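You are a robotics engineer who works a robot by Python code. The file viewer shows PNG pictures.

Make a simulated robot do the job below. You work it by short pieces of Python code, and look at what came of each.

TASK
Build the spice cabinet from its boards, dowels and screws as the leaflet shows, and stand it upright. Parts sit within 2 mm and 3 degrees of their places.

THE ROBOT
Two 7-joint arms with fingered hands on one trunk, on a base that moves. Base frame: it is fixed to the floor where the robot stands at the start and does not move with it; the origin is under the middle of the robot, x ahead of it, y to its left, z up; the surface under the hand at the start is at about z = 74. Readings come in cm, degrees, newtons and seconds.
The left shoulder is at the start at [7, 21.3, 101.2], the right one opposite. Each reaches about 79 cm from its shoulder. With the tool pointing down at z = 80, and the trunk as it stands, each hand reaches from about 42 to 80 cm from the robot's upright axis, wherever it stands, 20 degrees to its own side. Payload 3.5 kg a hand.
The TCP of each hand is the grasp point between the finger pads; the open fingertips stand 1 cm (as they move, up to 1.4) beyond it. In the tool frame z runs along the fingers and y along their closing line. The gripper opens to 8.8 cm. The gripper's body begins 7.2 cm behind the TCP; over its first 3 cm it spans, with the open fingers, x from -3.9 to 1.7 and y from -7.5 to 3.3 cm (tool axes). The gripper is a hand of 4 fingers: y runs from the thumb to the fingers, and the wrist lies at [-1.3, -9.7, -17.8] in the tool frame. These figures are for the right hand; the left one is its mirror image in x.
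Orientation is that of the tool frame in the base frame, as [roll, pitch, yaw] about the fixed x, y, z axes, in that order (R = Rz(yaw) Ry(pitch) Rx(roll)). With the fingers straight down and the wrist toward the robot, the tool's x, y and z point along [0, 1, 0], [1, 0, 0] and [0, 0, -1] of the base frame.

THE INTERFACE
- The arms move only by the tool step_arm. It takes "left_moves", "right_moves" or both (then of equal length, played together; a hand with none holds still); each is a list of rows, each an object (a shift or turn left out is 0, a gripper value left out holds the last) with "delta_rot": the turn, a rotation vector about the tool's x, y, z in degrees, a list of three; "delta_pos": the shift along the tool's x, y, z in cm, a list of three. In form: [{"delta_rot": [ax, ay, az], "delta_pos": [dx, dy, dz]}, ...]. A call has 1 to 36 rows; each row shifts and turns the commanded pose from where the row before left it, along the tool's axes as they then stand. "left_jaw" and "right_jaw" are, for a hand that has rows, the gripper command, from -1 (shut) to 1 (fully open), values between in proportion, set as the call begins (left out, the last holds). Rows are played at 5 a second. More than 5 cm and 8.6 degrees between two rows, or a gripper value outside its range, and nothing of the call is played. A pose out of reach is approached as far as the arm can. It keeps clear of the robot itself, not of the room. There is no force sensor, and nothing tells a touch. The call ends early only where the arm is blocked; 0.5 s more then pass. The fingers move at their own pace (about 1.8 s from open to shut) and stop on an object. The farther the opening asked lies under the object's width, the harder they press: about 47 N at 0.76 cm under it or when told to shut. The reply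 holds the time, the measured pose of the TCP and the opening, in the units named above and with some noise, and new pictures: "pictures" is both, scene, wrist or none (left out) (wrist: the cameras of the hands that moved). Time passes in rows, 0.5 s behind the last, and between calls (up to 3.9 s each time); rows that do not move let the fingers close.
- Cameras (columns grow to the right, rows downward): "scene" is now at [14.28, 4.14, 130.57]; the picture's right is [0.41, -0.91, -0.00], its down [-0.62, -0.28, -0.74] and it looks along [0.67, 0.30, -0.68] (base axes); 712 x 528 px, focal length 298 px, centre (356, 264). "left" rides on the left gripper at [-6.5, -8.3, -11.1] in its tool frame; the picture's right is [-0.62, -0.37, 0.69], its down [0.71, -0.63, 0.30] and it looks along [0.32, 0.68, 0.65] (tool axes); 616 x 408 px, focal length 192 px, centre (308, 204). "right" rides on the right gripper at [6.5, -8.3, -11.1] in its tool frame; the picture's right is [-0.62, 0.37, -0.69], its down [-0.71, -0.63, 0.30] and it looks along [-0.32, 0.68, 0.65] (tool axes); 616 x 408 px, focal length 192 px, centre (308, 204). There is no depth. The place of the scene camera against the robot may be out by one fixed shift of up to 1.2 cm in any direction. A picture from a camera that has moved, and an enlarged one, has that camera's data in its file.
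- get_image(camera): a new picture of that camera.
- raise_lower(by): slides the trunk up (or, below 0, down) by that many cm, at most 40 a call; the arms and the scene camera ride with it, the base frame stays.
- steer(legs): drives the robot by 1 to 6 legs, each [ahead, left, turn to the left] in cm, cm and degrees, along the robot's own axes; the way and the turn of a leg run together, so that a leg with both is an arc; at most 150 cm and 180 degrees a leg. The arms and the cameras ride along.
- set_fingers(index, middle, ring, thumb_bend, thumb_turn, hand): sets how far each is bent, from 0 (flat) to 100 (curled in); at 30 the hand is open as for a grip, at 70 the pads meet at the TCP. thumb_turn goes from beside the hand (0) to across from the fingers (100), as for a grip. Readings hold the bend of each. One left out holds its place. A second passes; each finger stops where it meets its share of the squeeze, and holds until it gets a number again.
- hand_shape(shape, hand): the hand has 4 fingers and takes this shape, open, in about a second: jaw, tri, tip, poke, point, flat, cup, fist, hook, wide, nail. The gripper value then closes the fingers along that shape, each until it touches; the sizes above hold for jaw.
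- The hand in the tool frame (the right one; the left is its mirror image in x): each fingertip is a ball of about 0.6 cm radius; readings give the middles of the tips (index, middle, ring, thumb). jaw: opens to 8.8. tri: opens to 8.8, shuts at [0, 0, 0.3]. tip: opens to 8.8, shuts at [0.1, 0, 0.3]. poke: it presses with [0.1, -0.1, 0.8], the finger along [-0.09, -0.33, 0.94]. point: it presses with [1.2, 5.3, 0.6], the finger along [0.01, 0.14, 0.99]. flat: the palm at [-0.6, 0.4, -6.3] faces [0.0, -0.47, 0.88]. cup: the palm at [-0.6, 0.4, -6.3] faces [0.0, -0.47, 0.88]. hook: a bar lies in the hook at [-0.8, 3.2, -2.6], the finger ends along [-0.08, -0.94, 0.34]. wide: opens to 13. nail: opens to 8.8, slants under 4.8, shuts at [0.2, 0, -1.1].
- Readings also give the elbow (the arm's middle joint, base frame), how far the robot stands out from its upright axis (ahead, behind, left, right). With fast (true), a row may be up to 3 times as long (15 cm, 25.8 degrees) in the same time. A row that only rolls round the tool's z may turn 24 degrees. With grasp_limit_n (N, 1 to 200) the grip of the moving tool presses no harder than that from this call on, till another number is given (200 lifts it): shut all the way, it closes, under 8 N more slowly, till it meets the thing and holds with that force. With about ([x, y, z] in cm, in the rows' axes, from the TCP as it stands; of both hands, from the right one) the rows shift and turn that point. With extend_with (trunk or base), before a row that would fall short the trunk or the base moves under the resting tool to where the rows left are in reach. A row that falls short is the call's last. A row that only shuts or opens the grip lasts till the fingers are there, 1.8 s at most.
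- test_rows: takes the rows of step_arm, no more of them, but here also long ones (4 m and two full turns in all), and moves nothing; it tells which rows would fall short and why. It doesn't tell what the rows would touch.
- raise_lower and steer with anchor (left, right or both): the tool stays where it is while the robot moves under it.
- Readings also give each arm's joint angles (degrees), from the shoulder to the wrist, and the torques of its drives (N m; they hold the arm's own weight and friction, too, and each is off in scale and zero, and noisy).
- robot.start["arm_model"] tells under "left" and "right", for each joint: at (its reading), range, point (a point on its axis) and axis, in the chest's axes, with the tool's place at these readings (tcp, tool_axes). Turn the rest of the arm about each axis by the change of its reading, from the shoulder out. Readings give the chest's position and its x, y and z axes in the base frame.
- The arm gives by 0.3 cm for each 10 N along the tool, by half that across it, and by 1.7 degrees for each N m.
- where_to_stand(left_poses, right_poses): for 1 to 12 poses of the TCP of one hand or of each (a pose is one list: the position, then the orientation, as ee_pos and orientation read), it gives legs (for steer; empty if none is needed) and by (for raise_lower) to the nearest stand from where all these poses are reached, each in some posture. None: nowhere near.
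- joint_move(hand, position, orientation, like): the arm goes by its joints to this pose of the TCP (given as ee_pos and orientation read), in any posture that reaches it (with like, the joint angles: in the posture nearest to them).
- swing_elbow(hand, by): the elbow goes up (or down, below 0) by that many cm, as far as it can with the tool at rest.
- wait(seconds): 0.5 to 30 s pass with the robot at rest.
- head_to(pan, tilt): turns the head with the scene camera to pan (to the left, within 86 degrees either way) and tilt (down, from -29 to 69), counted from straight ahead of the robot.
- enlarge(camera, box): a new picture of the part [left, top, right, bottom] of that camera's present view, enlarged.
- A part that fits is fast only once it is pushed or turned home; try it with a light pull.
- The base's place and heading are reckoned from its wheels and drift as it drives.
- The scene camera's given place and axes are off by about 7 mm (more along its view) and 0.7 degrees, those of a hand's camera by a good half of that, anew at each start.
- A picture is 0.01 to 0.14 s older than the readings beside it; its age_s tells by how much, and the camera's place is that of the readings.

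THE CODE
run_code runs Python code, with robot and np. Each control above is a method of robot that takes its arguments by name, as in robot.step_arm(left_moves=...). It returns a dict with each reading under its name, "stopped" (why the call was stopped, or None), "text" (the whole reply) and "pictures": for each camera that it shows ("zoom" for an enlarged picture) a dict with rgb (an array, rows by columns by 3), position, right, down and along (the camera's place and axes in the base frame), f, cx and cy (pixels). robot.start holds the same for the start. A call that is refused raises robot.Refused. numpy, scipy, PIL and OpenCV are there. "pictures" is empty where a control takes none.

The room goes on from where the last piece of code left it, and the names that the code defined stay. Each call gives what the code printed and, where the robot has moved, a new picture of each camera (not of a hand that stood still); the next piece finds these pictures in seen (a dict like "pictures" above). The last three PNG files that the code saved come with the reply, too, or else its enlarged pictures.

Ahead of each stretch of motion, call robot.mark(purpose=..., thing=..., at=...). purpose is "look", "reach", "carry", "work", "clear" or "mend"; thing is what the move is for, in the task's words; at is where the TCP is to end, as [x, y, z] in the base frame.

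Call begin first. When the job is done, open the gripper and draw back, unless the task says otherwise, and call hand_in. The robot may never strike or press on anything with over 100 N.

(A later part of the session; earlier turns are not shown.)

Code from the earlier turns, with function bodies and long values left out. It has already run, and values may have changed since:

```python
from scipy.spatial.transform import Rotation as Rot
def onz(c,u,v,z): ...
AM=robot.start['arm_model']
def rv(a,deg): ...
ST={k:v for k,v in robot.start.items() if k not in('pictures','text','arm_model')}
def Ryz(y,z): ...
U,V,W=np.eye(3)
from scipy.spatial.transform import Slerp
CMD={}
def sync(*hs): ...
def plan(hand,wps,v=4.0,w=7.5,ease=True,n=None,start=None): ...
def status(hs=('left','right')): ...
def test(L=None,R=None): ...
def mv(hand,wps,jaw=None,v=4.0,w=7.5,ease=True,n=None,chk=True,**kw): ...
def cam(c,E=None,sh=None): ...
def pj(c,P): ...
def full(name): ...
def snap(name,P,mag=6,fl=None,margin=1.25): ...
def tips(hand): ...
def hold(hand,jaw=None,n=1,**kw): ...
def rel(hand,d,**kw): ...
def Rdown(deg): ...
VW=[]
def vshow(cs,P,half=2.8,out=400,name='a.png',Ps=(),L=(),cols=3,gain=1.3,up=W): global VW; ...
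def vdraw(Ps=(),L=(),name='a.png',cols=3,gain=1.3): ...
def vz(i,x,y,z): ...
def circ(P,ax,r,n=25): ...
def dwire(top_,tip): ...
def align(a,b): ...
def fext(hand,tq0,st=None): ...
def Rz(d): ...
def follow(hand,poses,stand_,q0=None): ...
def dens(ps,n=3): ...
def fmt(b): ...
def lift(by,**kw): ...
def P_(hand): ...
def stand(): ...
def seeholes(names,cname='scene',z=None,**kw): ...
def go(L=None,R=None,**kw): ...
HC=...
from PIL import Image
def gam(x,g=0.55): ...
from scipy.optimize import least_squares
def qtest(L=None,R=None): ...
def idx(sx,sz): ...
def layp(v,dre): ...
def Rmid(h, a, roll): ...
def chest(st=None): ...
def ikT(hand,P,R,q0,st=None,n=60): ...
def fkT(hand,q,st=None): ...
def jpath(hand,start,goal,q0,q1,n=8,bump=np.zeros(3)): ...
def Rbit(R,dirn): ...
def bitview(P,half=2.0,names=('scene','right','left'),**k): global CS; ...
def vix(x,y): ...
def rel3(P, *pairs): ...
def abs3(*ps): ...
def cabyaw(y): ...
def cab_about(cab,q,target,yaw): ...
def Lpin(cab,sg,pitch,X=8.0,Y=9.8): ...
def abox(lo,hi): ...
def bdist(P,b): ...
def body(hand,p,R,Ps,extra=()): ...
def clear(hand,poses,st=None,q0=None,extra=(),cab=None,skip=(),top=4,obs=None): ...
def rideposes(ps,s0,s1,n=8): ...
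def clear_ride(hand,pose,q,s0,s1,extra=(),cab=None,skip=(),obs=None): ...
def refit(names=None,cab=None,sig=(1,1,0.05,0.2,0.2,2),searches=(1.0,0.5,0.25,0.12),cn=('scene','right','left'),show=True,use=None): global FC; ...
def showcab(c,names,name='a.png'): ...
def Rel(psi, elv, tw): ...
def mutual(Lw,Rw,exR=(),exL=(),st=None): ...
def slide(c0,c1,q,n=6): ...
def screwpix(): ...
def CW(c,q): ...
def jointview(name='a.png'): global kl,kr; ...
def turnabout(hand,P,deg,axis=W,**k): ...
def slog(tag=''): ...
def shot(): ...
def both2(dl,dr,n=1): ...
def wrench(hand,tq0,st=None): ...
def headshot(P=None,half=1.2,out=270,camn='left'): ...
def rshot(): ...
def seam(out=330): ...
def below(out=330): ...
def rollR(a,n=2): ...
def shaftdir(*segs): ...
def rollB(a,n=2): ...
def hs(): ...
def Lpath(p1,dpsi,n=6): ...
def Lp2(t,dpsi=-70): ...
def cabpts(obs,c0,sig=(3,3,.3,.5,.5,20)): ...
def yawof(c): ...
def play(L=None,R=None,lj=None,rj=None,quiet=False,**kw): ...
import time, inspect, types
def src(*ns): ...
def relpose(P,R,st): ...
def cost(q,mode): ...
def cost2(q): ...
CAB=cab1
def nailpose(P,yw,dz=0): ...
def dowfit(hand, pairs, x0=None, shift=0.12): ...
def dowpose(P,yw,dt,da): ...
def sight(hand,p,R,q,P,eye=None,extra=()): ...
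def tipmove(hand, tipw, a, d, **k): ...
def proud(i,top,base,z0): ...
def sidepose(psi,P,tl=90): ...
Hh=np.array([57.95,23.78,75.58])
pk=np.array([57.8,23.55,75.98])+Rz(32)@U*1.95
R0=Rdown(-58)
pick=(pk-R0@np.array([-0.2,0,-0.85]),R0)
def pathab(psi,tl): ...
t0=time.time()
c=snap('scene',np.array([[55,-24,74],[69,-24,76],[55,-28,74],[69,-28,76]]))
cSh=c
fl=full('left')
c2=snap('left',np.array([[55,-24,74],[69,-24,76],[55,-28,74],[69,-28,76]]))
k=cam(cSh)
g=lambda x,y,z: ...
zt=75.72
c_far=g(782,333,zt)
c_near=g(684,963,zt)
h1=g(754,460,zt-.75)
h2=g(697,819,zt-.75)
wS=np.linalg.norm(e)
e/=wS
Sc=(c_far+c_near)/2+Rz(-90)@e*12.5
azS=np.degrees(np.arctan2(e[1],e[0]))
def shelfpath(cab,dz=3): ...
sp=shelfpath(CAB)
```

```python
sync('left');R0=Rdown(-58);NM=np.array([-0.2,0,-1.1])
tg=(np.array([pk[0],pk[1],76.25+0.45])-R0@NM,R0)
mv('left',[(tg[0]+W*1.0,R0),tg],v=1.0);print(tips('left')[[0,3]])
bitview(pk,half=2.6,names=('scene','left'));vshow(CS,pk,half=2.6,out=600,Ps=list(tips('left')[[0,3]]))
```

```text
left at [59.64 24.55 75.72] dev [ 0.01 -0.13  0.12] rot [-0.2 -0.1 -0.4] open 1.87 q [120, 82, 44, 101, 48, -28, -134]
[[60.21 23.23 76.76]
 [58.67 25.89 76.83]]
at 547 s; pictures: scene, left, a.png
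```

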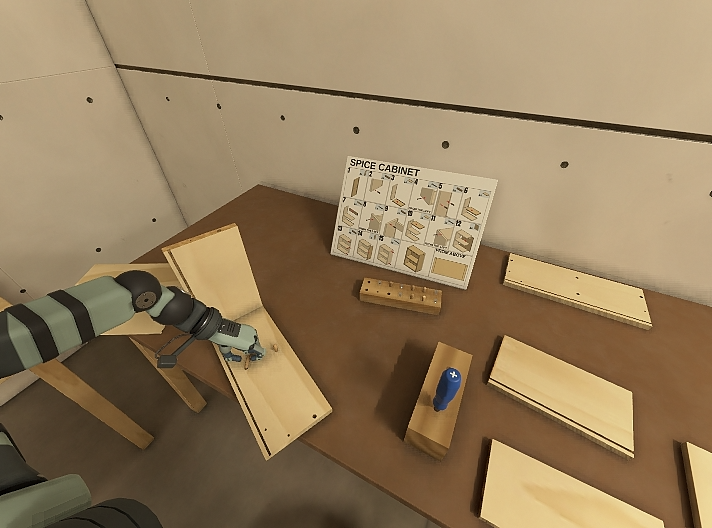

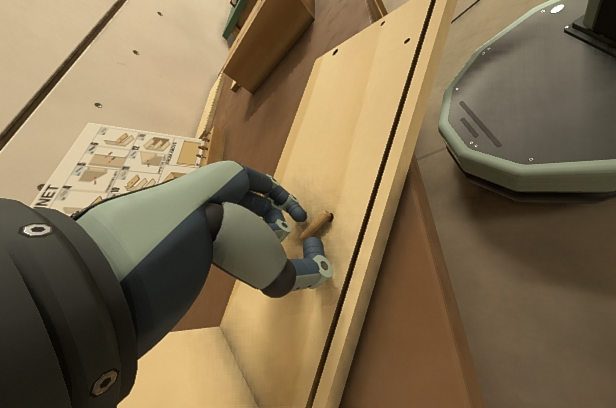

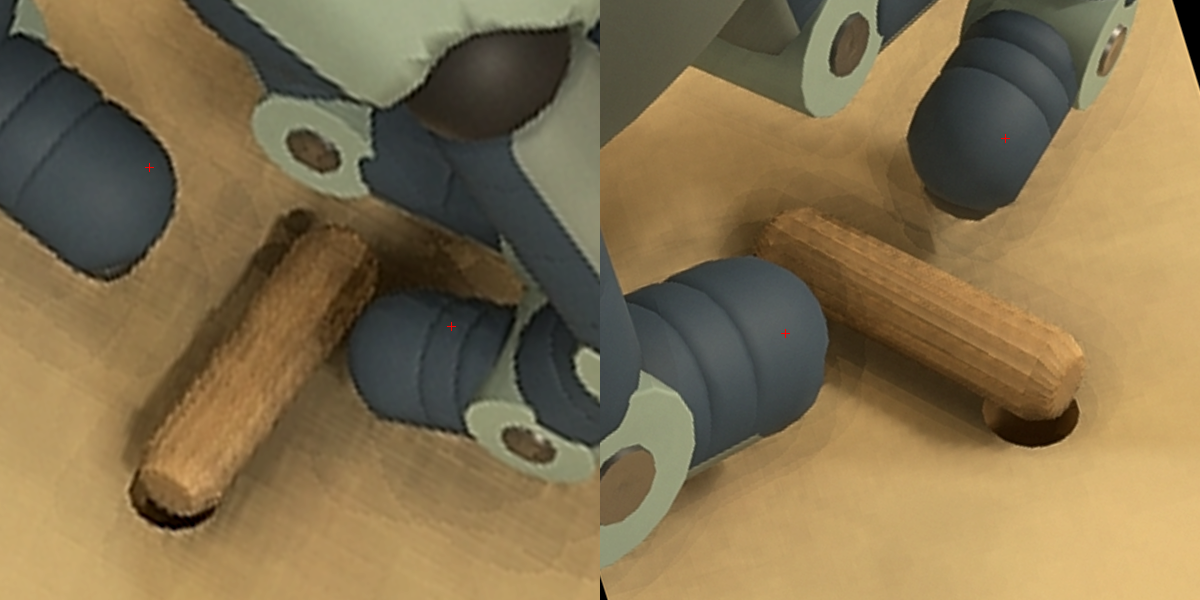

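```python
tq=np.array(ST['left_joint torques'])
rel('left',-W*0.72+R0[:,1]*0.1,n=2,ease=False);print(fext('left',tq),tips('left')[[0,3]])
hold('left',-1,n=1,grasp_limit_n=5);print(ST['left_fingertips'])
bitview(pk,half=2.6,names=('scene','left'),name='b.png')
rel('left',W*3.2,n=4,ease=False);print(ST['left_fingertips'])
p,R=P_('left');bitview(p+R@[-0.6,-0.2,-0.8],half=2.6,names=('scene','left'),Ps=list(tips('left')[[0,3]]))
```

```text
left at [59.73 24.49 75.  ] dev [ 0.06 -0.12  0.12] rot [-0.2 -0.2 -0.3] open 1.92 q [119, 82, 43, 101, 46, -28, -134]
[0.15 0.25 2.29] [[60.32 23.11 76.1 ]
 [58.76 25.83 76.11]]
left at [59.72 24.44 75.03] dev [ 0.04 -0.16  0.15] rot [-0.3 -0.2 -0.3] open 1.1 q [119, 82, 43, 101, 46, -28, -134]
[[-0.31, 1.0, -1.02], [0.85, -0.32, -4.06], [2.13, -0.58, -4.65], [-0.25, -1.13, -1.06]]
left at [59.67 24.73 78.13] dev [-0.01  0.13  0.05] rot [-0.2 -0.1 -0.3] open 0.26 q [125, 84, 46, 102, 53, -29, -134]
[[-0.32, 0.58, -1.0], [0.74, -0.29, -4.7], [2.15, -0.59, -5.2], [-0.21, -1.02, -1.27]]
at 550 s; pictures: scene, left, b.png, a.png
```

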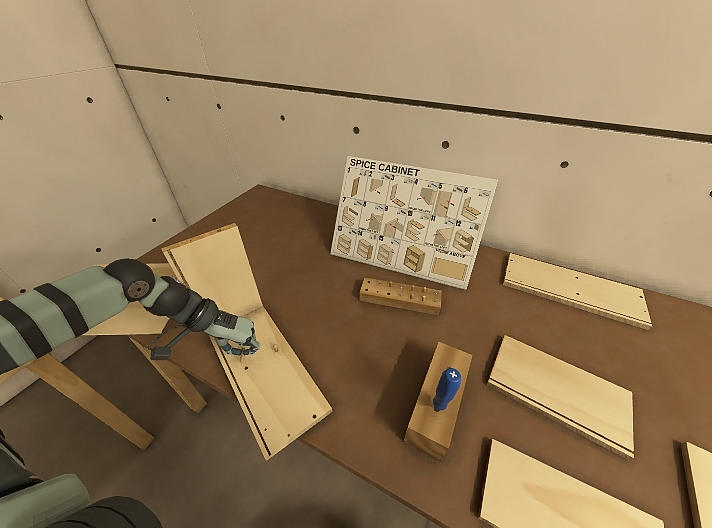

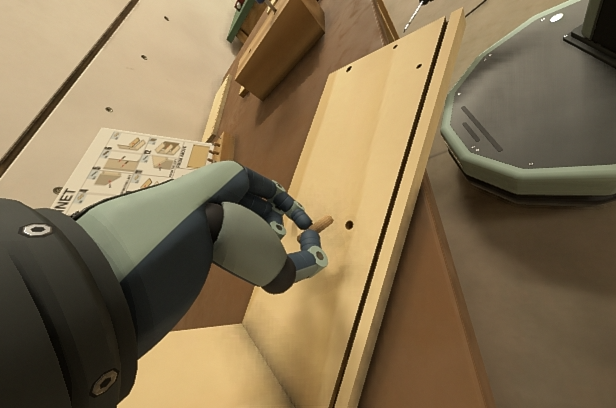

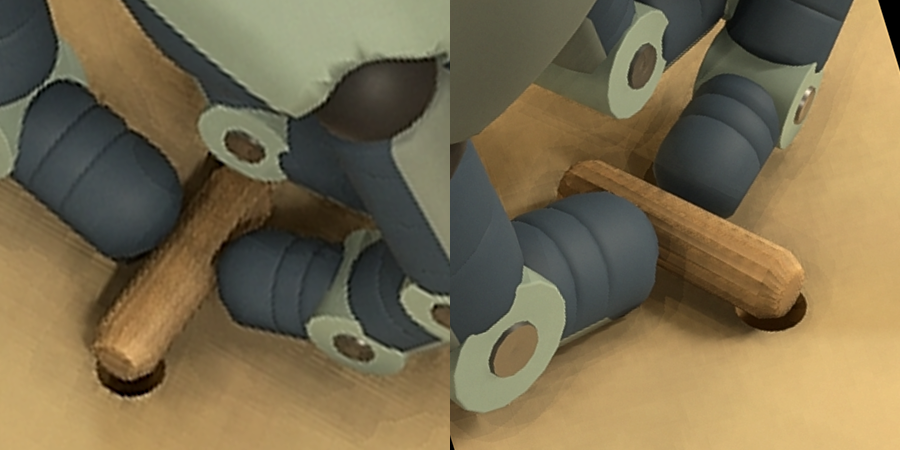

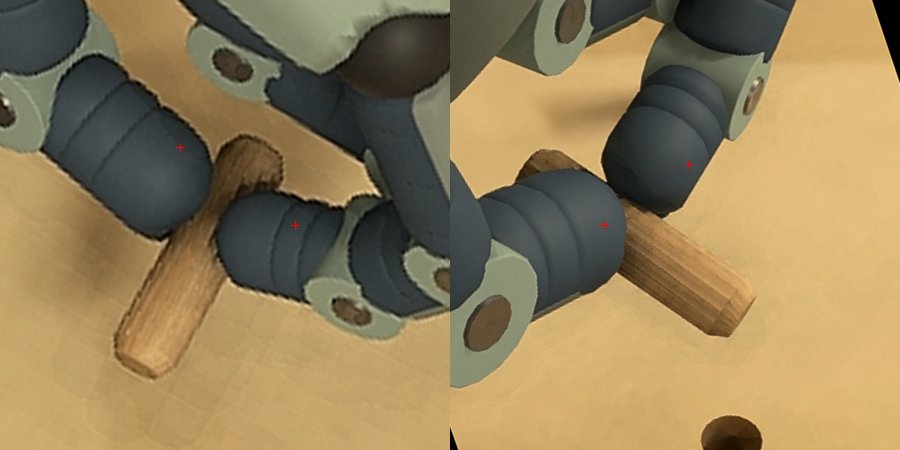

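```python
def dowfit(hand,pairs,a0=(0,0,1),shift=0.15,nail=0.0):
    p,R=P_(hand);mid=np.array(ST[hand+'_fingertips'])[[0,3]].mean(0)+[0,0,nail];a0=np.array(a0,float);a0/=np.linalg.norm(a0);Q0=align(np.array([0,0,1.]),a0) if a0[2]<0.9999 else np.eye(3)
    def ends(x):
        a=Q0@np.array([x[3],x[4],1.]);a/=np.linalg.norm(a);return x[:3]-3*a,x[:3],a
    def res(x):
        t,b,a=ends(x);r=[]
        for j,pr in enumerate(pairs):
            i=vix(*[q for q in pr if q is not None][0]);v=VW[i];s=v['f']/np.linalg.norm(p-v['p']);sh=x[5+2*j:7+2*j]
            for Q,px in zip((t,b),pr):
                if px is not None: r+=list(((pj(v,p+R@Q)[0]+v['off']-px)/s+sh)/0.04)
            r+=list((sh-([-0.25,-0.1] if v['src']=='left' else [0,0]))/(shift if v['src']!='scene' else 0.4))
        d=mid-b;r+=list((d-a*(d@a))/0.15)
        return np.array(r)
    so=least_squares(res,np.r_[mid+2.1*a0,0,0,np.zeros(2*len(pairs))]);t,b,a=ends(so.x)
    print('tip',b,'axis',a,'tilt world %.1f'%np.degrees(np.arccos(-(R@a)[2])),'free %.2f'%((b-mid)@a),'shifts',so.x[5:],'maxres %.1f'%np.abs(so.fun).max());return b,a
dt,da=dowfit('left',[((252,160),(140,362)),((545,172),(738,313))],a0=(-1,0,0.3),nail=0.35)
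p,R=P_('left');vdraw(L=dwire(p+R@(dt-3*da),p+R@dt))
print(vz(1,731,441,75.58))
```

```text
tip [-1.87 -0.21 -0.01] axis [-0.96  0.01  0.28] tilt world 73.6 free 1.76 shifts [-0.4   0.32 -0.27 -0.01] maxres 2.1
[58.15 24.2  75.58]
at 550 s; pictures: a.png
```

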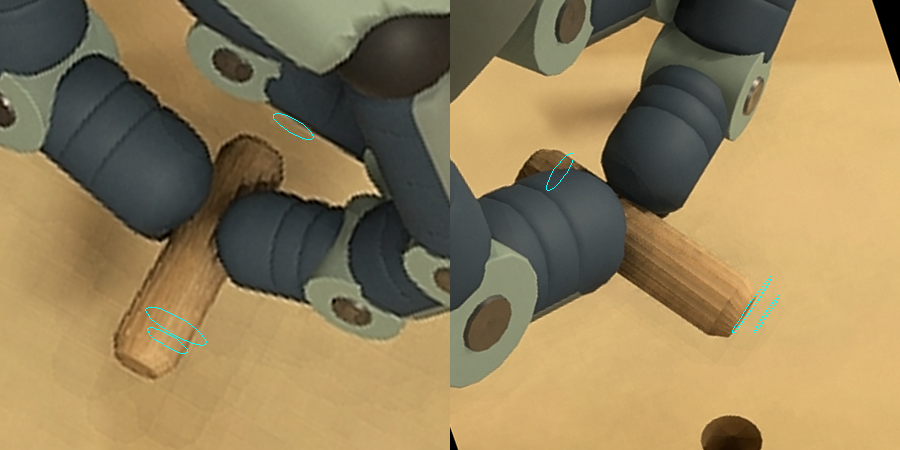

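```python
def dowp(P,yw): return dowpose(P,yw,dt,da)
q0=np.array(ST['left_joint angles'])
for yw in (-100,-85,-70,-58,-45,-30):
    tg=dowp(Hh+W*0.0,yw);Lp_=plan('left',[(tg[0]+W*3,tg[1]),tg]);camp=tg[0]+tg[1]@[-6.5,-8.3,-11.1]
    print(yw,'cam',camp.round(1),qtest(Lp_))
for st in ((15,-18,15,105),(10,-15,20,105),(5,-15,20,105),(12,-25,20,105)):
    for yw in (-90,-70,-50):
        tg=dowp(Hh,yw);print(st,yw,fmt(follow('left',dens([(tg[0]+W*5,Rdown(-58)),(tg[0]+W*3,tg[1]),tg],4),st)))
```

```text
-100 cam [47.5 33.8 74.3] (True, 'every row is in reach ')
-85 cam [45.3 30.7 74.3] (False, 'left hand would fall short: row 11, 12 (row 11: joint 5, 7 at its end (1 is at the shoulder); short by 0.1 cm and 7.0 degrees; another posture of the arm reaches th')
-70 cam [43.9 27.2 74.3] (False, 'left hand would fall short: row 10, 11, 12 (row 10: joint 5, 7 at its end (1 is at the shoulder); short by 0.1 cm and 6.0 degrees; another posture of the arm reache')
-58 cam [43.5 24.2 74.3] (False, 'left hand would fall short: row 10, 11, 12, 13 (row 10: joint 5, 7 at its end (1 is at the shoulder); short by 0.1 cm and 7.0 degrees; another posture of the arm re')
-45 cam [43.8 21.  74.3] (False, 'left hand would fall short: row 9, 10, 11, 12, 13 (row 9: joint 7 at its end (1 is at the shoulder); short by 0.1 cm and 6.0 degrees; another posture of the arm rea')
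-30 cam [45.  17.4 74.3] (False, 'left hand would fall short: row 9, 10, 11, 12, 13 (row 9: joint 4 at its end (1 is at the shoulder); short by 0.3 cm and 7.0 degrees; another posture of the arm rea')
(15, -18, 15, 105) -90 8.6 q [101, 51, 2, 87, -69, -16, -163] el [29, 31, 106]
(15, -18, 15, 105) -70 1.0 q [105, 47, -3, 103, -69, 11, -171] el [30, 30, 107]
(15, -18, 15, 105) -50 -1.9 q [101, 38, -2, 112, -79, 42, -171] el [34, 28, 107]
(10, -15, 20, 105) -90 16.2 q [96, 34, 7, 78, -68, -8, -154] el [27, 31, 105]
(10, -15, 20, 105) -70 14.4 q [101, 27, -1, 94, -69, 23, -158] el [30, 29, 107]
(10, -15, 20, 105) -50 12.3 q [103, 4, -15, 102, -72, 62, -141] el [36, 20, 109]
(5, -15, 20, 105) -90 17.1 q [91, 29, 11, 62, -67, -8, -143] el [24, 29, 103]
(5, -15, 20, 105) -70 17.4 q [100, 17, -6, 82, -67, 28, -142] el [28, 25, 107]
(5, -15, 20, 105) -50 23.5 q [105, 0, -10, 94, -48, 59, -118] el [32, 18, 110]
(12, -25, 20, 105) -90 16.1 q [83, 47, 26, 54, -68, -31, -144] el [24, 24, 100]
(12, -25, 20, 105) -70 16.3 q [99, 40, 0, 79, -68, 6, -151] el [26, 23, 106]
(12, -25, 20, 105) -50 14.1 q [103, 24, -12, 93, -70, 42, -145] el [32, 18, 108]
at 550 s; pictures: scene
```

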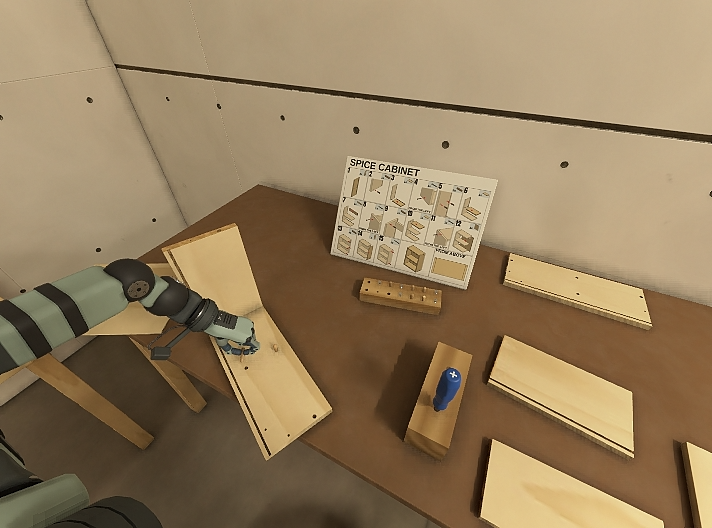

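```python
PT={k:CW(CAB,v) for k,v in HC.items()};m=seeholes(['A_d2','A_dT','A_sT','A_sR']);print(m);Hs=m['A_d2']
tg=dowp(Hh+W*3.2+[0.1,0.2,0],-102);p,R=CMD['left']
Lp_=plan('left',[(tg[0]+W*1.5,Slerp([0,1],Rot.from_matrix([R,tg[1]]))(0.5).as_matrix()),tg],w=7)
print(np.array([p_+R_@[-6.5,-8.3,-11.1] for p_,R_ in Lp_]).round(1)[::2]);clear('left',Lp_)
go(Lp_);print(ST['left_fingertips'])
p,R=P_('left');bitview(Hh+W*3,half=4,names=('scene','left'));vshow(CS,Hh+W*3,half=4,out=700,L=dwire(p+R@(dt-3*da),p+R@dt)+[circ(Hs,W,0.4)])
```

```text
{'A_d2': array([57.62, 23.42, 75.79]), 'A_dT': array([56.17,  4.72, 75.81]), 'A_sT': array([51.19,  7.06, 75.82]), 'A_sR': array([49.98, 11.45, 75.82])}
[[49.1 28.3 89.2]
 [47.1 28.6 88.9]
 [45.8 29.4 87.8]
 [45.3 30.4 85.7]
 [45.6 31.7 83.2]
 [46.5 33.  80.6]
 [47.7 34.1 78.1]]
left ikerr 3.8 [(1.9, 'A', 'tcp', 0), (2.2, 'bot', 'wrist', 0), (3.6, 'table', 'tcp', 0), (14.4, 'panel', 'cam', 13)] q [-31, 107, 140, 103, -55, -46, -171]
left at [58.36 23.79 80.66] dev [-0.17  0.13  0.09] rot [-0.2 -0.1 -0.2] open 0.23 q [-55, 117, 147, 99, -80, -38, -172]
[[-0.29, 0.56, -0.99], [0.65, -0.19, -4.81], [2.13, -0.52, -5.31], [-0.21, -1.02, -1.27]]
at 554 s; pictures: scene, left, a.png
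```

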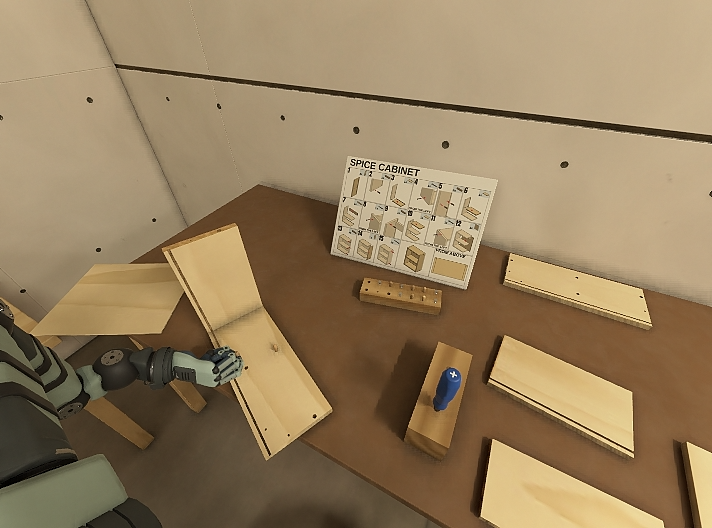

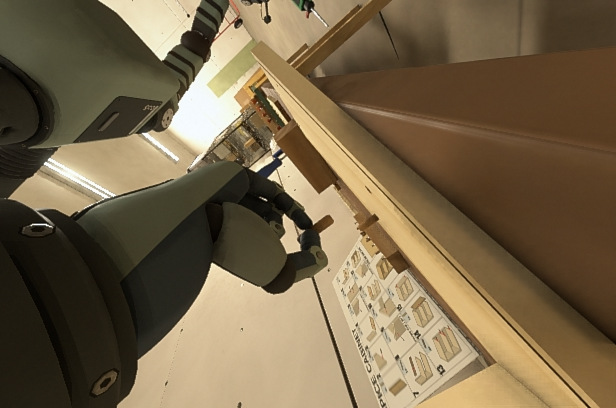

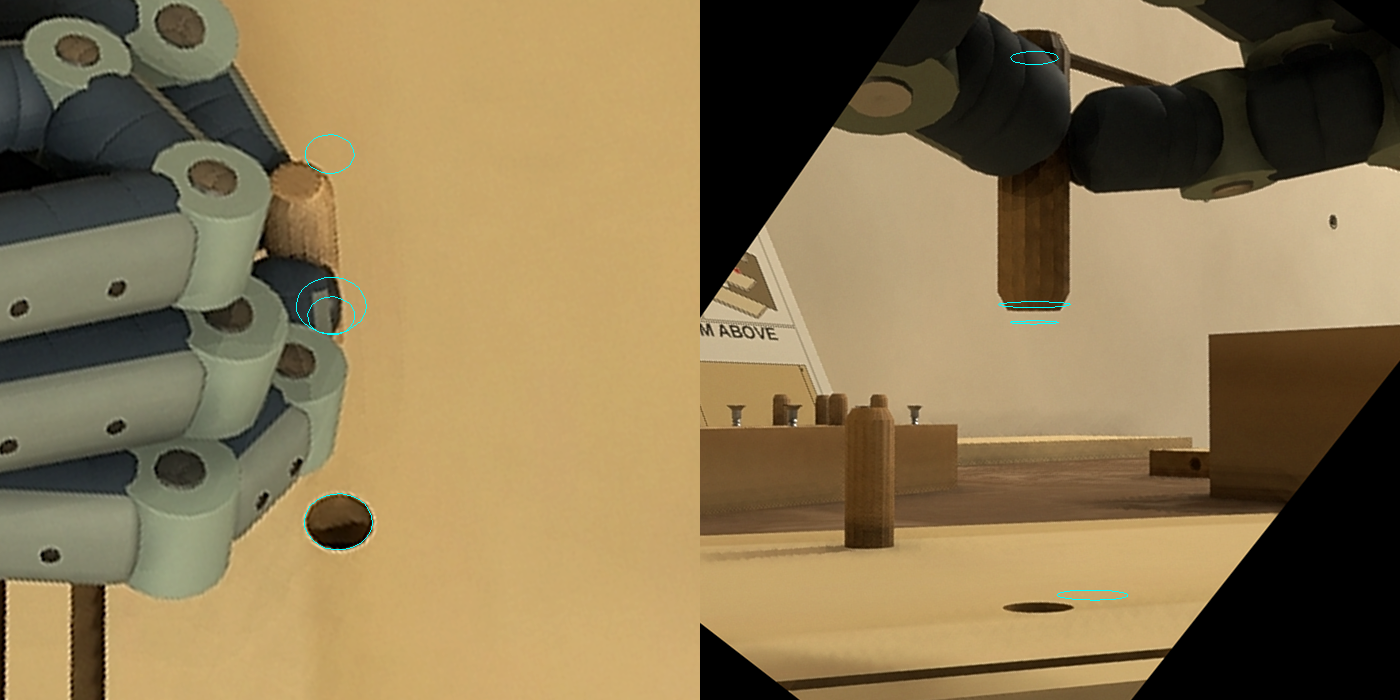

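```python
d=rel3(Hh+W*3,((311,343),(339,522)),((1034,311),(1038.5,607)))
r0=VW[0]['M'][:2,0];r1=VW[1]['M'][:2,0];dxy=np.linalg.solve(np.array([r0,r1]),[0.32,0.05]);print(dxy)
d=np.r_[dxy,-3.36]
Lp_=plan('left',[CMD['left'][0]+d*[1,1,0.4],CMD['left'][0]+d+W*0.35],v=1.2);print(qtest(Lp_+[(Lp_[-1][0]-W*1.5,Lp_[-1][1])]))
```

```text
rel [ 0.21 -0.26 -3.35] res [-0.01  0.04 -0.03 -0.02]
[ 0.21 -0.3 ]
(False, 'left hand would fall short: row 1, 2, 3, 4, 6 (row 1: joint 3, 7 at its end (1 is at the shoulder); short by 0.4 cm and 0.0 degrees; another posture of the arm reac')
at 554 s; pictures: scene
```

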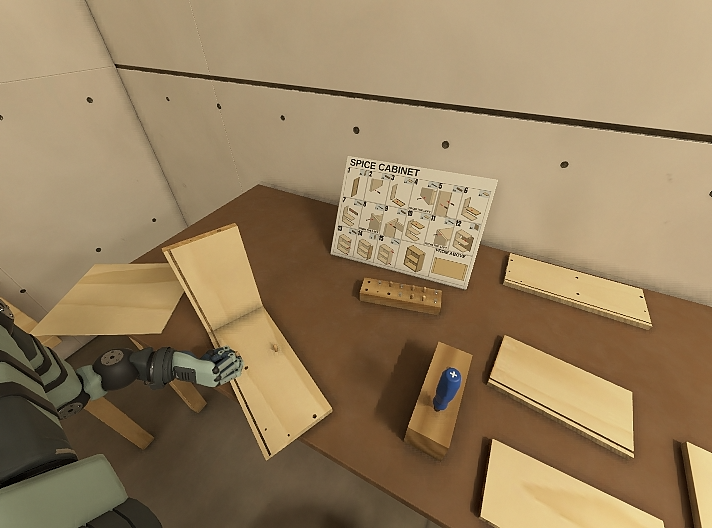

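```python
p,R=CMD['left'];pm,Rm=P_('left');ax=p+R@dt
def down(dyaw,dd=d,n=3):
    Q=Rz(dyaw);p1=ax+Q@(p-ax);return plan('left',[(p1+dd*[1,1,0.15],Q@R),(p1+dd+W*0.35,Q@R)],v=1.2)
for dy in (-2,-4,-6,-8,-10,4):
    Lp_=down(dy);print(dy,(Lp_[-1][0]+Lp_[-1][1]@[-6.5,-8.3,-11.1]).round(1),qtest(Lp_+[(Lp_[-1][0]-W*1.5,Lp_[-1][1])]))
```

```text
-2 [48.6 34.4 74.5] (False, 'left hand would fall short: row 1, 2, 3, 4, 6 (row 1: joint 3, 7 at its end (1 is at the shoulder); short by 0.5 cm and 2.0 degrees; another posture of the arm reac')
-4 [48.9 34.7 74.5] (False, 'left hand would fall short: row 1, 2, 3, 4, 6 (row 1: joint 3, 7 at its end (1 is at the shoulder); short by 0.5 cm and 3.0 degrees; another posture of the arm reac')
-6 [49.3 35.  74.5] (False, 'left hand would fall short: row 1, 2, 3, 4, 6 (row 1: joint 3, 7 at its end (1 is at the shoulder); short by 0.4 cm and 3.0 degrees; another posture of the arm reac')
-8 [49.7 35.3 74.5] (False, 'left hand would fall short: row 1, 2, 3, 4, 5, 6 (row 1: joint 3, 7 at its end (1 is at the shoulder); short by 0.3 cm and 3.0 degrees; another posture of the arm r')
-10 [50.2 35.6 74.5] (False, 'left hand would fall short: row 1, 2, 3, 4, 5, 6 (row 1: joint 3, 7 at its end (1 is at the shoulder); short by 0.2 cm and 3.0 degrees; another posture of the arm r')
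4 [47.5 33.3 74.5] (False, 'left hand would fall short: row 2, 3, 4, 6 (row 2: joint 3, 5, 7 at its end (1 is at the shoulder); short by 0.8 cm and 1.0 degrees; another posture of the arm reac')
at 554 s; pictures: scene
```

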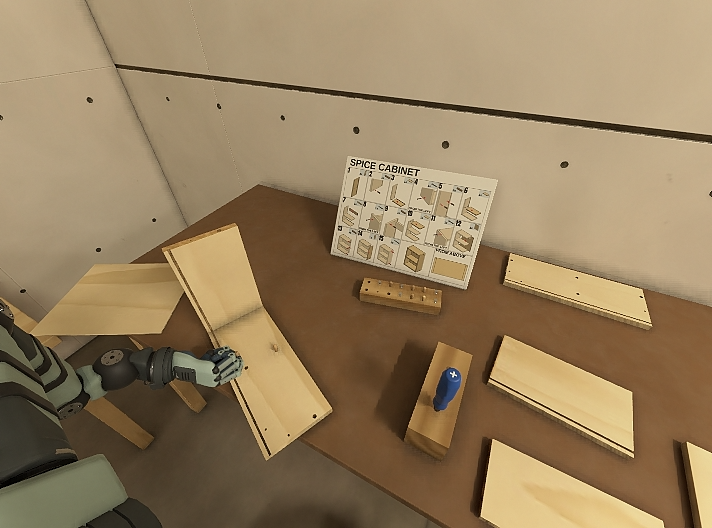

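```python
q0=np.array(ST['left_joint angles']);s0=stand();rgL=np.array(AM['left']['range'])
def marg(q): return round(float(np.minimum(q-rgL[:,0],rgL[:,1]-q).min()),1)
for ds in ((0,0,0,0),(0,0,0,-8),(0,0,0,-15),(0,0,0,8),(-6,0,0,0),(-12,0,0,0),(0,-6,0,0),(0,6,0,0),(0,0,10,0),(0,0,-10,0),(-6,-6,0,0),(-8,0,10,0)):
    q=q0.copy();em=0
    for t in (0.25,0.5,0.75,1):
        st=tuple(np.array(s0)+np.array(ds)*t);q,e=ikT('left',pm,Rm,q,st);em=max(em,e)
    q2,e2=ikT('left',pm+d-W*0.8,Rm,q,st)
    print(ds,'err %.2f %.2f'%(em,e2),marg(q),marg(q2),q2.round().astype(int).tolist())
```

```text
(0, 0, 0, 0) err 2.68 6.87 1.0 1.0 [-20, 96, 138, 100, -37, -50, -171]
(0, 0, 0, -8) err 2.06 1.65 1.0 1.0 [-25, 114, 133, 107, -62, -45, -171]
(0, 0, 0, -15) err 1.59 0.00 8.3 1.8 [-2, 120, 122, 113, -55, -48, -170]
(0, 0, 0, 8) err 8.44 0.47 1.0 1.0 [67, 67, 23, 75, -77, -40, -171]
(-6, 0, 0, 0) err 7.21 7.36 1.0 1.0 [74, 86, 58, 94, -22, -49, -171]
(-12, 0, 0, 0) err 7.21 0.00 12.2 12.6 [92, 59, 13, 74, -70, -35, -159]
(0, -6, 0, 0) err 2.32 4.70 1.0 1.0 [24, 91, 100, 85, -36, -62, -171]
(0, 6, 0, 0) err 5.30 9.32 1.0 1.0 [-31, 99, 146, 113, -35, -39, -171]
(0, 0, 10, 0) err 10.03 0.16 1.0 1.0 [101, 56, -2, 89, -71, -37, -171]
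(0, 0, -10, 0) err 2.71 3.24 1.0 1.0 [-12, 99, 108, 96, -68, -47, -171]
(-6, -6, 0, 0) err 6.14 0.00 1.0 13.6 [81, 72, 29, 67, -70, -52, -157]
(-8, 0, 10, 0) err 8.95 0.00 12.4 12.0 [92, 49, 13, 75, -70, -35, -160]
at 554 s; pictures: none, as the robot has not moved
```

```python
def down(dtl,dyaw=0,dd=d,h=0.35):
    Q=Rz(dyaw)@rv(R[:,1],dtl);p1=ax+Q@(p-ax);return plan('left',[(p1+dd*[1,1,0.15],Q@R),(p1+dd+W*h,Q@R)],v=1.2)
for dtl in (-3,-5,-7,3,5,7):
    Lp_=down(dtl);print(dtl,'z',Lp_[-1][1][:,2].round(2),qtest(Lp_+[(Lp_[-1][0]-W*1.5,Lp_[-1][1])]))
Lp_=down(1e-6);test(Lp_)
```

```text
-3 z [ 0.92 -0.19 -0.33] (False, 'left hand would fall short: row 3, 4, 6 (row 3: joint 3, 5, 7 at its end (1 is at the shoulder); short by 1.0 cm and 0.0 degrees; another posture of the arm reaches')
-5 z [ 0.91 -0.19 -0.36] (False, 'left hand would fall short: row 4, 6 (row 4: joint 3, 5 at its end (1 is at the shoulder); short by 0.9 cm and 0.0 degrees; another posture of the arm reaches the l')
-7 z [ 0.9  -0.18 -0.4 ] (False, 'left hand would fall short: row 4, 5, 6 (row 4: joint 3, 5 at its end (1 is at the shoulder); short by 0.4 cm and 0.0 degrees; another posture of the arm reaches th')
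3 z [ 0.95 -0.2  -0.23] (False, 'left hand would fall short: row 1, 2, 3, 4, 5, 6 (row 1: joint 3, 7 at its end (1 is at the shoulder); short by 0.5 cm and 2.0 degrees; another posture of the arm r')
5 z [ 0.96 -0.2  -0.2 ] (False, 'left hand would fall short: row 1, 2, 3, 4, 5, 6 (row 1: joint 3, 7 at its end (1 is at the shoulder); short by 0.3 cm and 3.0 degrees; another posture of the arm r')
7 z [ 0.97 -0.2  -0.16] (False, 'left hand would fall short: row 1, 2, 3, 4, 5, 6 (row 1: joint 3, 7 at its end (1 is at the shoulder); short by 0.3 cm and 3.0 degrees; another posture of the arm r')
test: left hand would fall short: row 1, 2, 3, 4, 5 (row 1: joint 3, 7 at its end (1 is at the shoulder); short by 0.4 cm and 1.0 degrees; another posture of the arm reaches the last pose; with extend_with the robot looks for a place from which the rows are in reach)
at 554 s; pictures: scene
```

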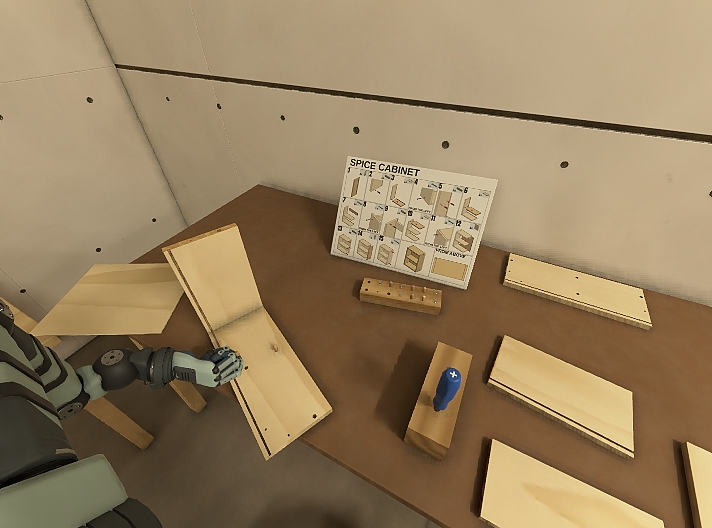

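```python
Q=rv(R[:,1],-3.5);p1=ax+Q@(p-ax);Lp_=plan('left',[(p1+d*[1,1,0.1],Q@R)],n=2);print(qtest(Lp_))
go(Lp_)
p,R=P_('left');bitview(Hh+W*2.6,half=3.6,names=('scene','left'));vshow(CS,Hh+W*2.6,half=3.6,out=700,L=[np.array([Hs,Hs+W*6.5])])
```

```text
(True, 'every row is in reach ')
left at [58.63 23.42 80.25] dev [-0.21  0.09  0.05] rot [ 0.2 -0.3 -0.2] open 0.23 q [-53, 119, 146, 101, -76, -37, -173]
at 555 s; pictures: scene, left, a.png
```

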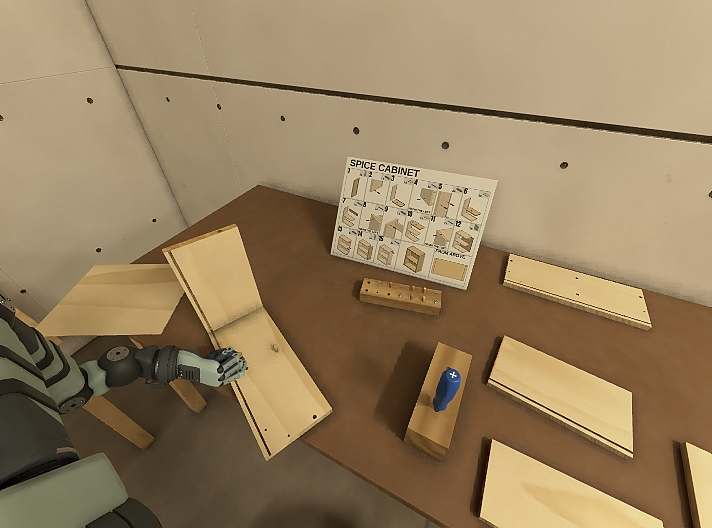

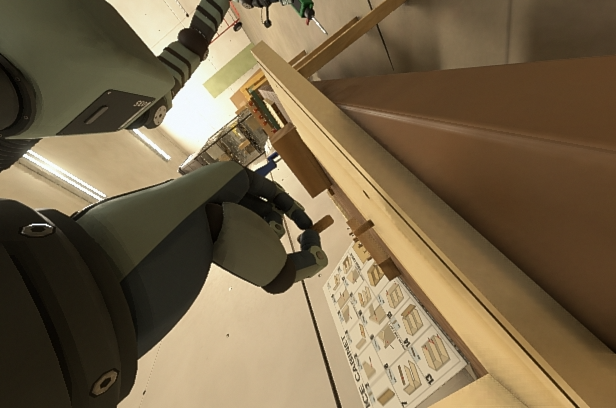

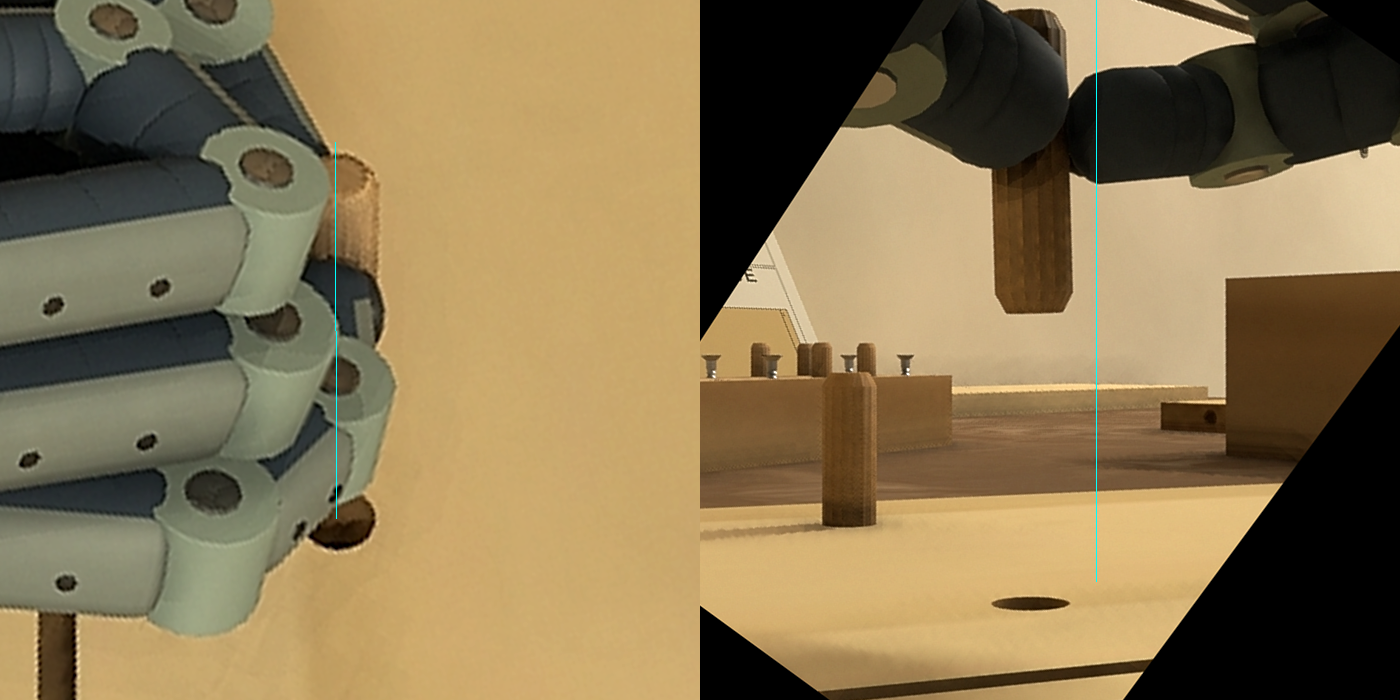

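```python
z0=P_('left')[0][2];lift(-2.6);status(['left']);print(z0-P_('left')[0][2]);tq=np.array(ST['left_joint torques'])
bitview(Hh+W*1.4,half=2.6,names=('scene','left'));vshow(CS,Hh+W*1.4,half=2.6,out=600,L=[np.array([Hs,Hs+W*6.5]),circ(Hs,W,0.4)])
```

```text
stand [ 26.58 -17.93   9.91 102.5 ] None
left at [58.79 23.41 77.65] dev [-0.06  0.08  0.25] rot [ 0.2 -0.3 -0.2] open 0.23 q [-52, 119, 146, 101, -75, -37, -173]
2.5999999999999943
at 555 s; pictures: scene, right, left, a.png
```

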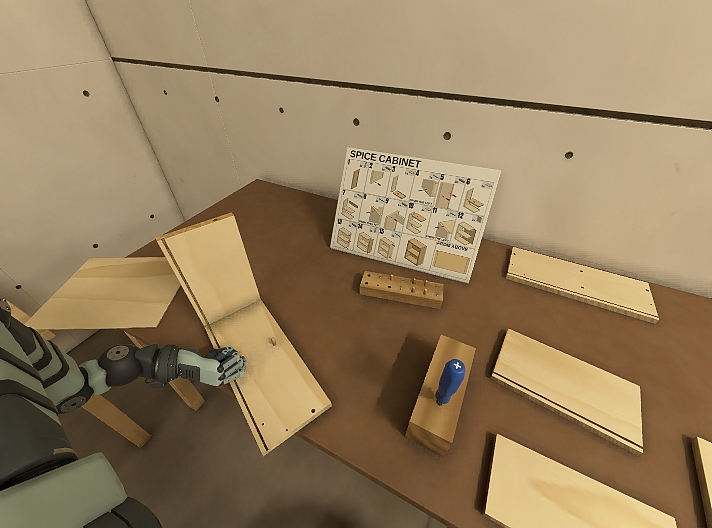

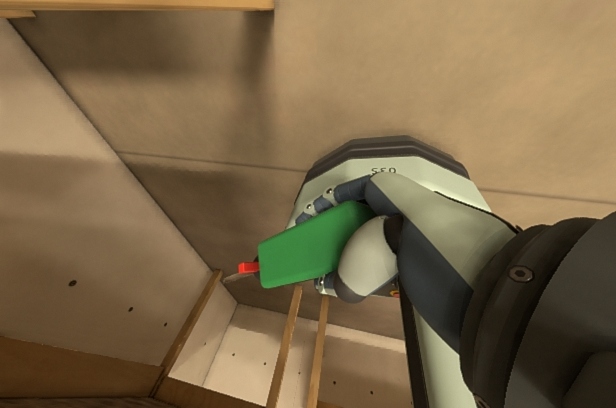

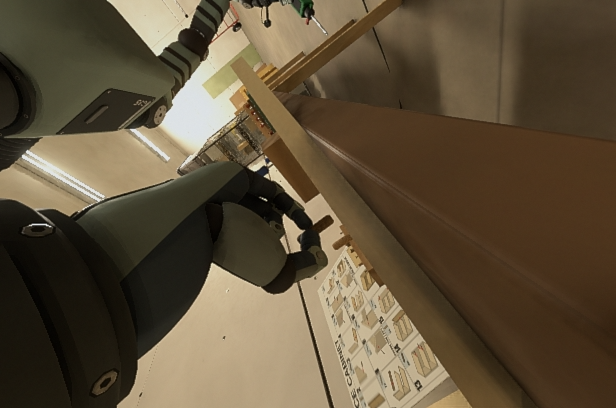

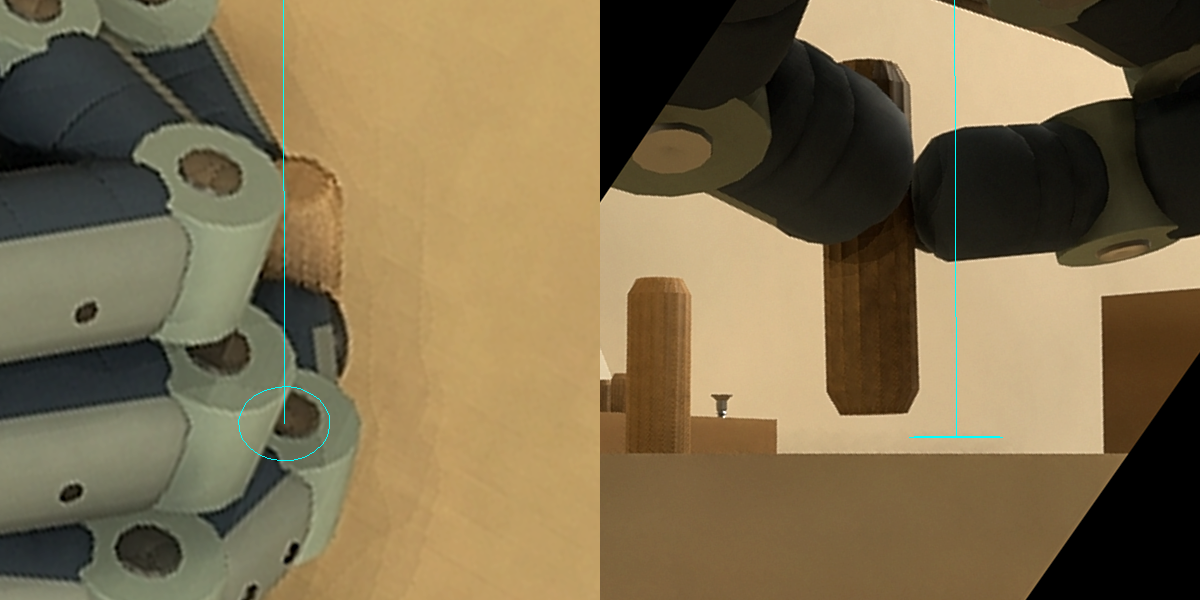

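```python
Lp_=plan('left',[CMD['left'][0]+[-0.1,0.0,0]],n=1);ok=qtest(Lp_);print(ok)
if ok[0]: play(Lp_)
tq=np.array(ST['left_joint torques']);z0=P_('left')[0][2]
lift(-1.0);status(['left']);print(z0-P_('left')[0][2],fext('left',tq))
bitview(Hh+W*1.4,half=2.6,names=('scene','left'));vshow(CS,Hh+W*1.4,half=2.6,out=600,L=[np.array([Hs,Hs+W*6.5]),circ(Hs,W,0.4)])
```

```text
(True, 'every row is in reach ')
left at [58.59 23.34 77.71] dev [-0.15  0.01  0.31] rot [ 0.2 -0.3 -0.2] open 0.23 q [-52, 119, 145, 101, -75, -37, -173]
stand [ 26.58 -17.93   9.91 101.76] None
left at [58.62 23.26 76.9 ] dev [-0.13 -0.07  0.24] rot [-0.1 -0.2 -0.1] open 0.22 q [-52, 119, 145, 101, -75, -37, -172]
0.8099999999999881 [-0.02  1.81  4.03]
at 557 s; pictures: scene, right, left, a.png
```

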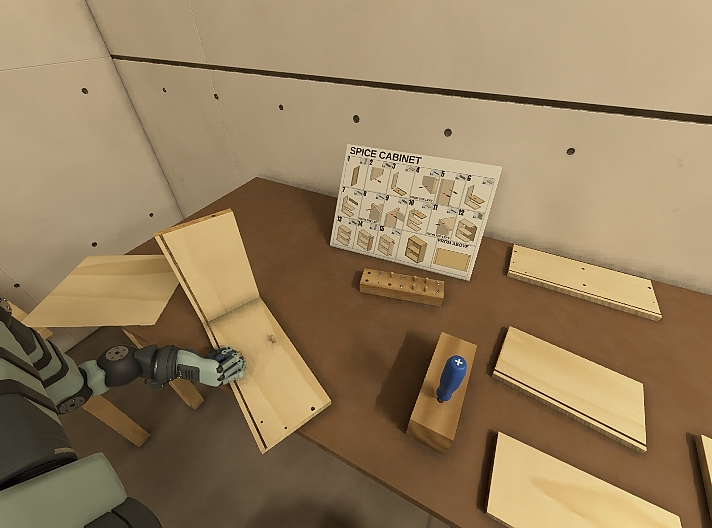

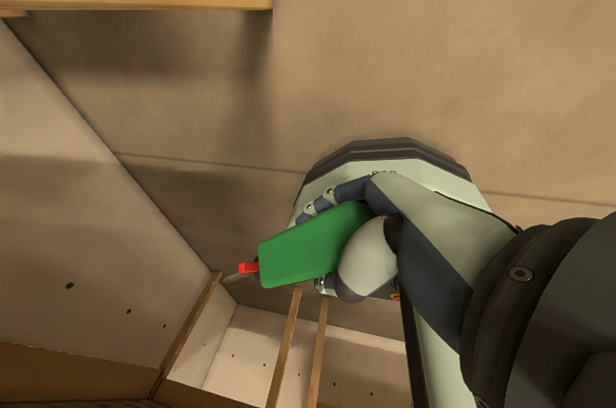

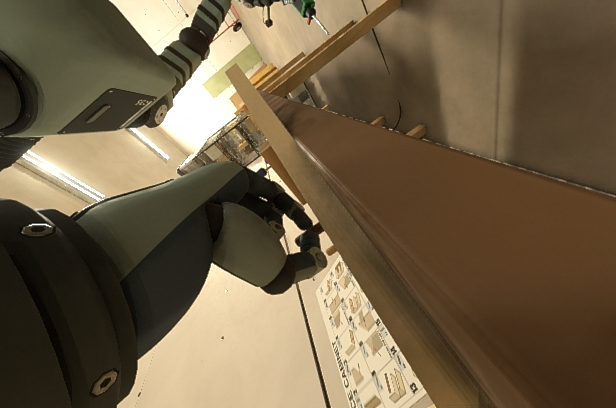

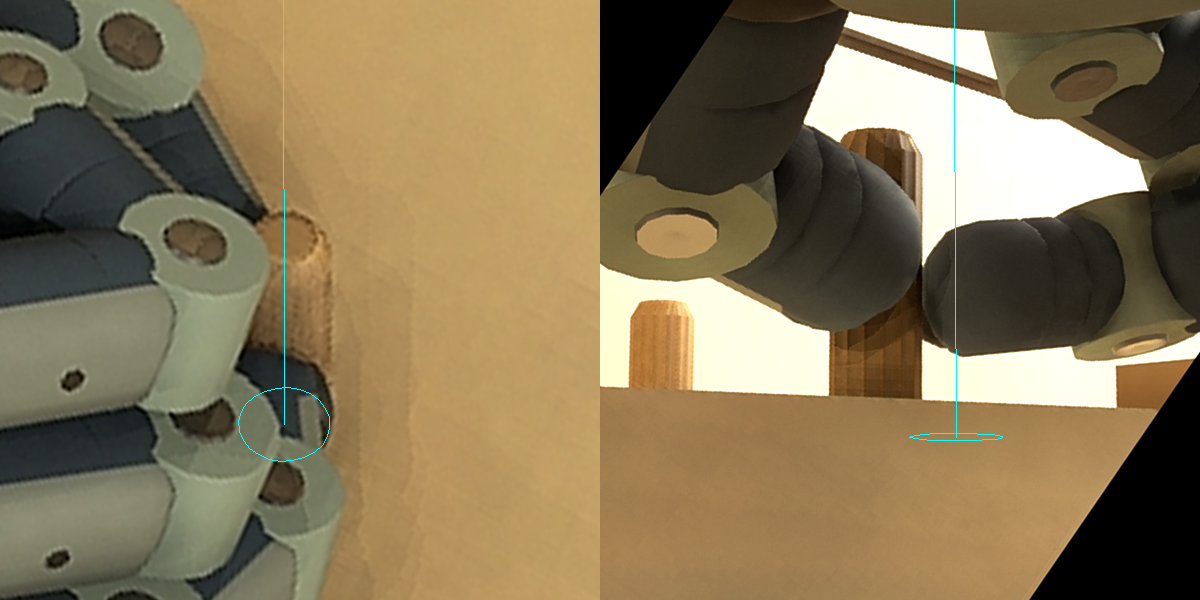

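```python
hold('left',-1,n=1,grasp_limit_n=10,quiet=True);z0=P_('left')[0][2]
lift(-0.7);status(['left']);print(z0-P_('left')[0][2],fext('left',tq))
bitview(Hh+W*1.4,half=2.6,names=('scene','left'));vshow(CS,Hh+W*1.4,half=2.6,out=600,L=[np.array([Hs,Hs+W*6.5]),circ(Hs,W,0.4)])
```

```text
stand [ 26.59 -17.92   9.91 100.92] None
left at [58.8  23.4  76.28] dev [0.06 0.07 0.47] rot [ 0.  -0.3 -0.3] open 0.14 q [-52, 119, 145, 101, -75, -37, -172]
0.5900000000000034 [1.43 0.3  7.62]
at 558 s; pictures: scene, right, left, a.png
```

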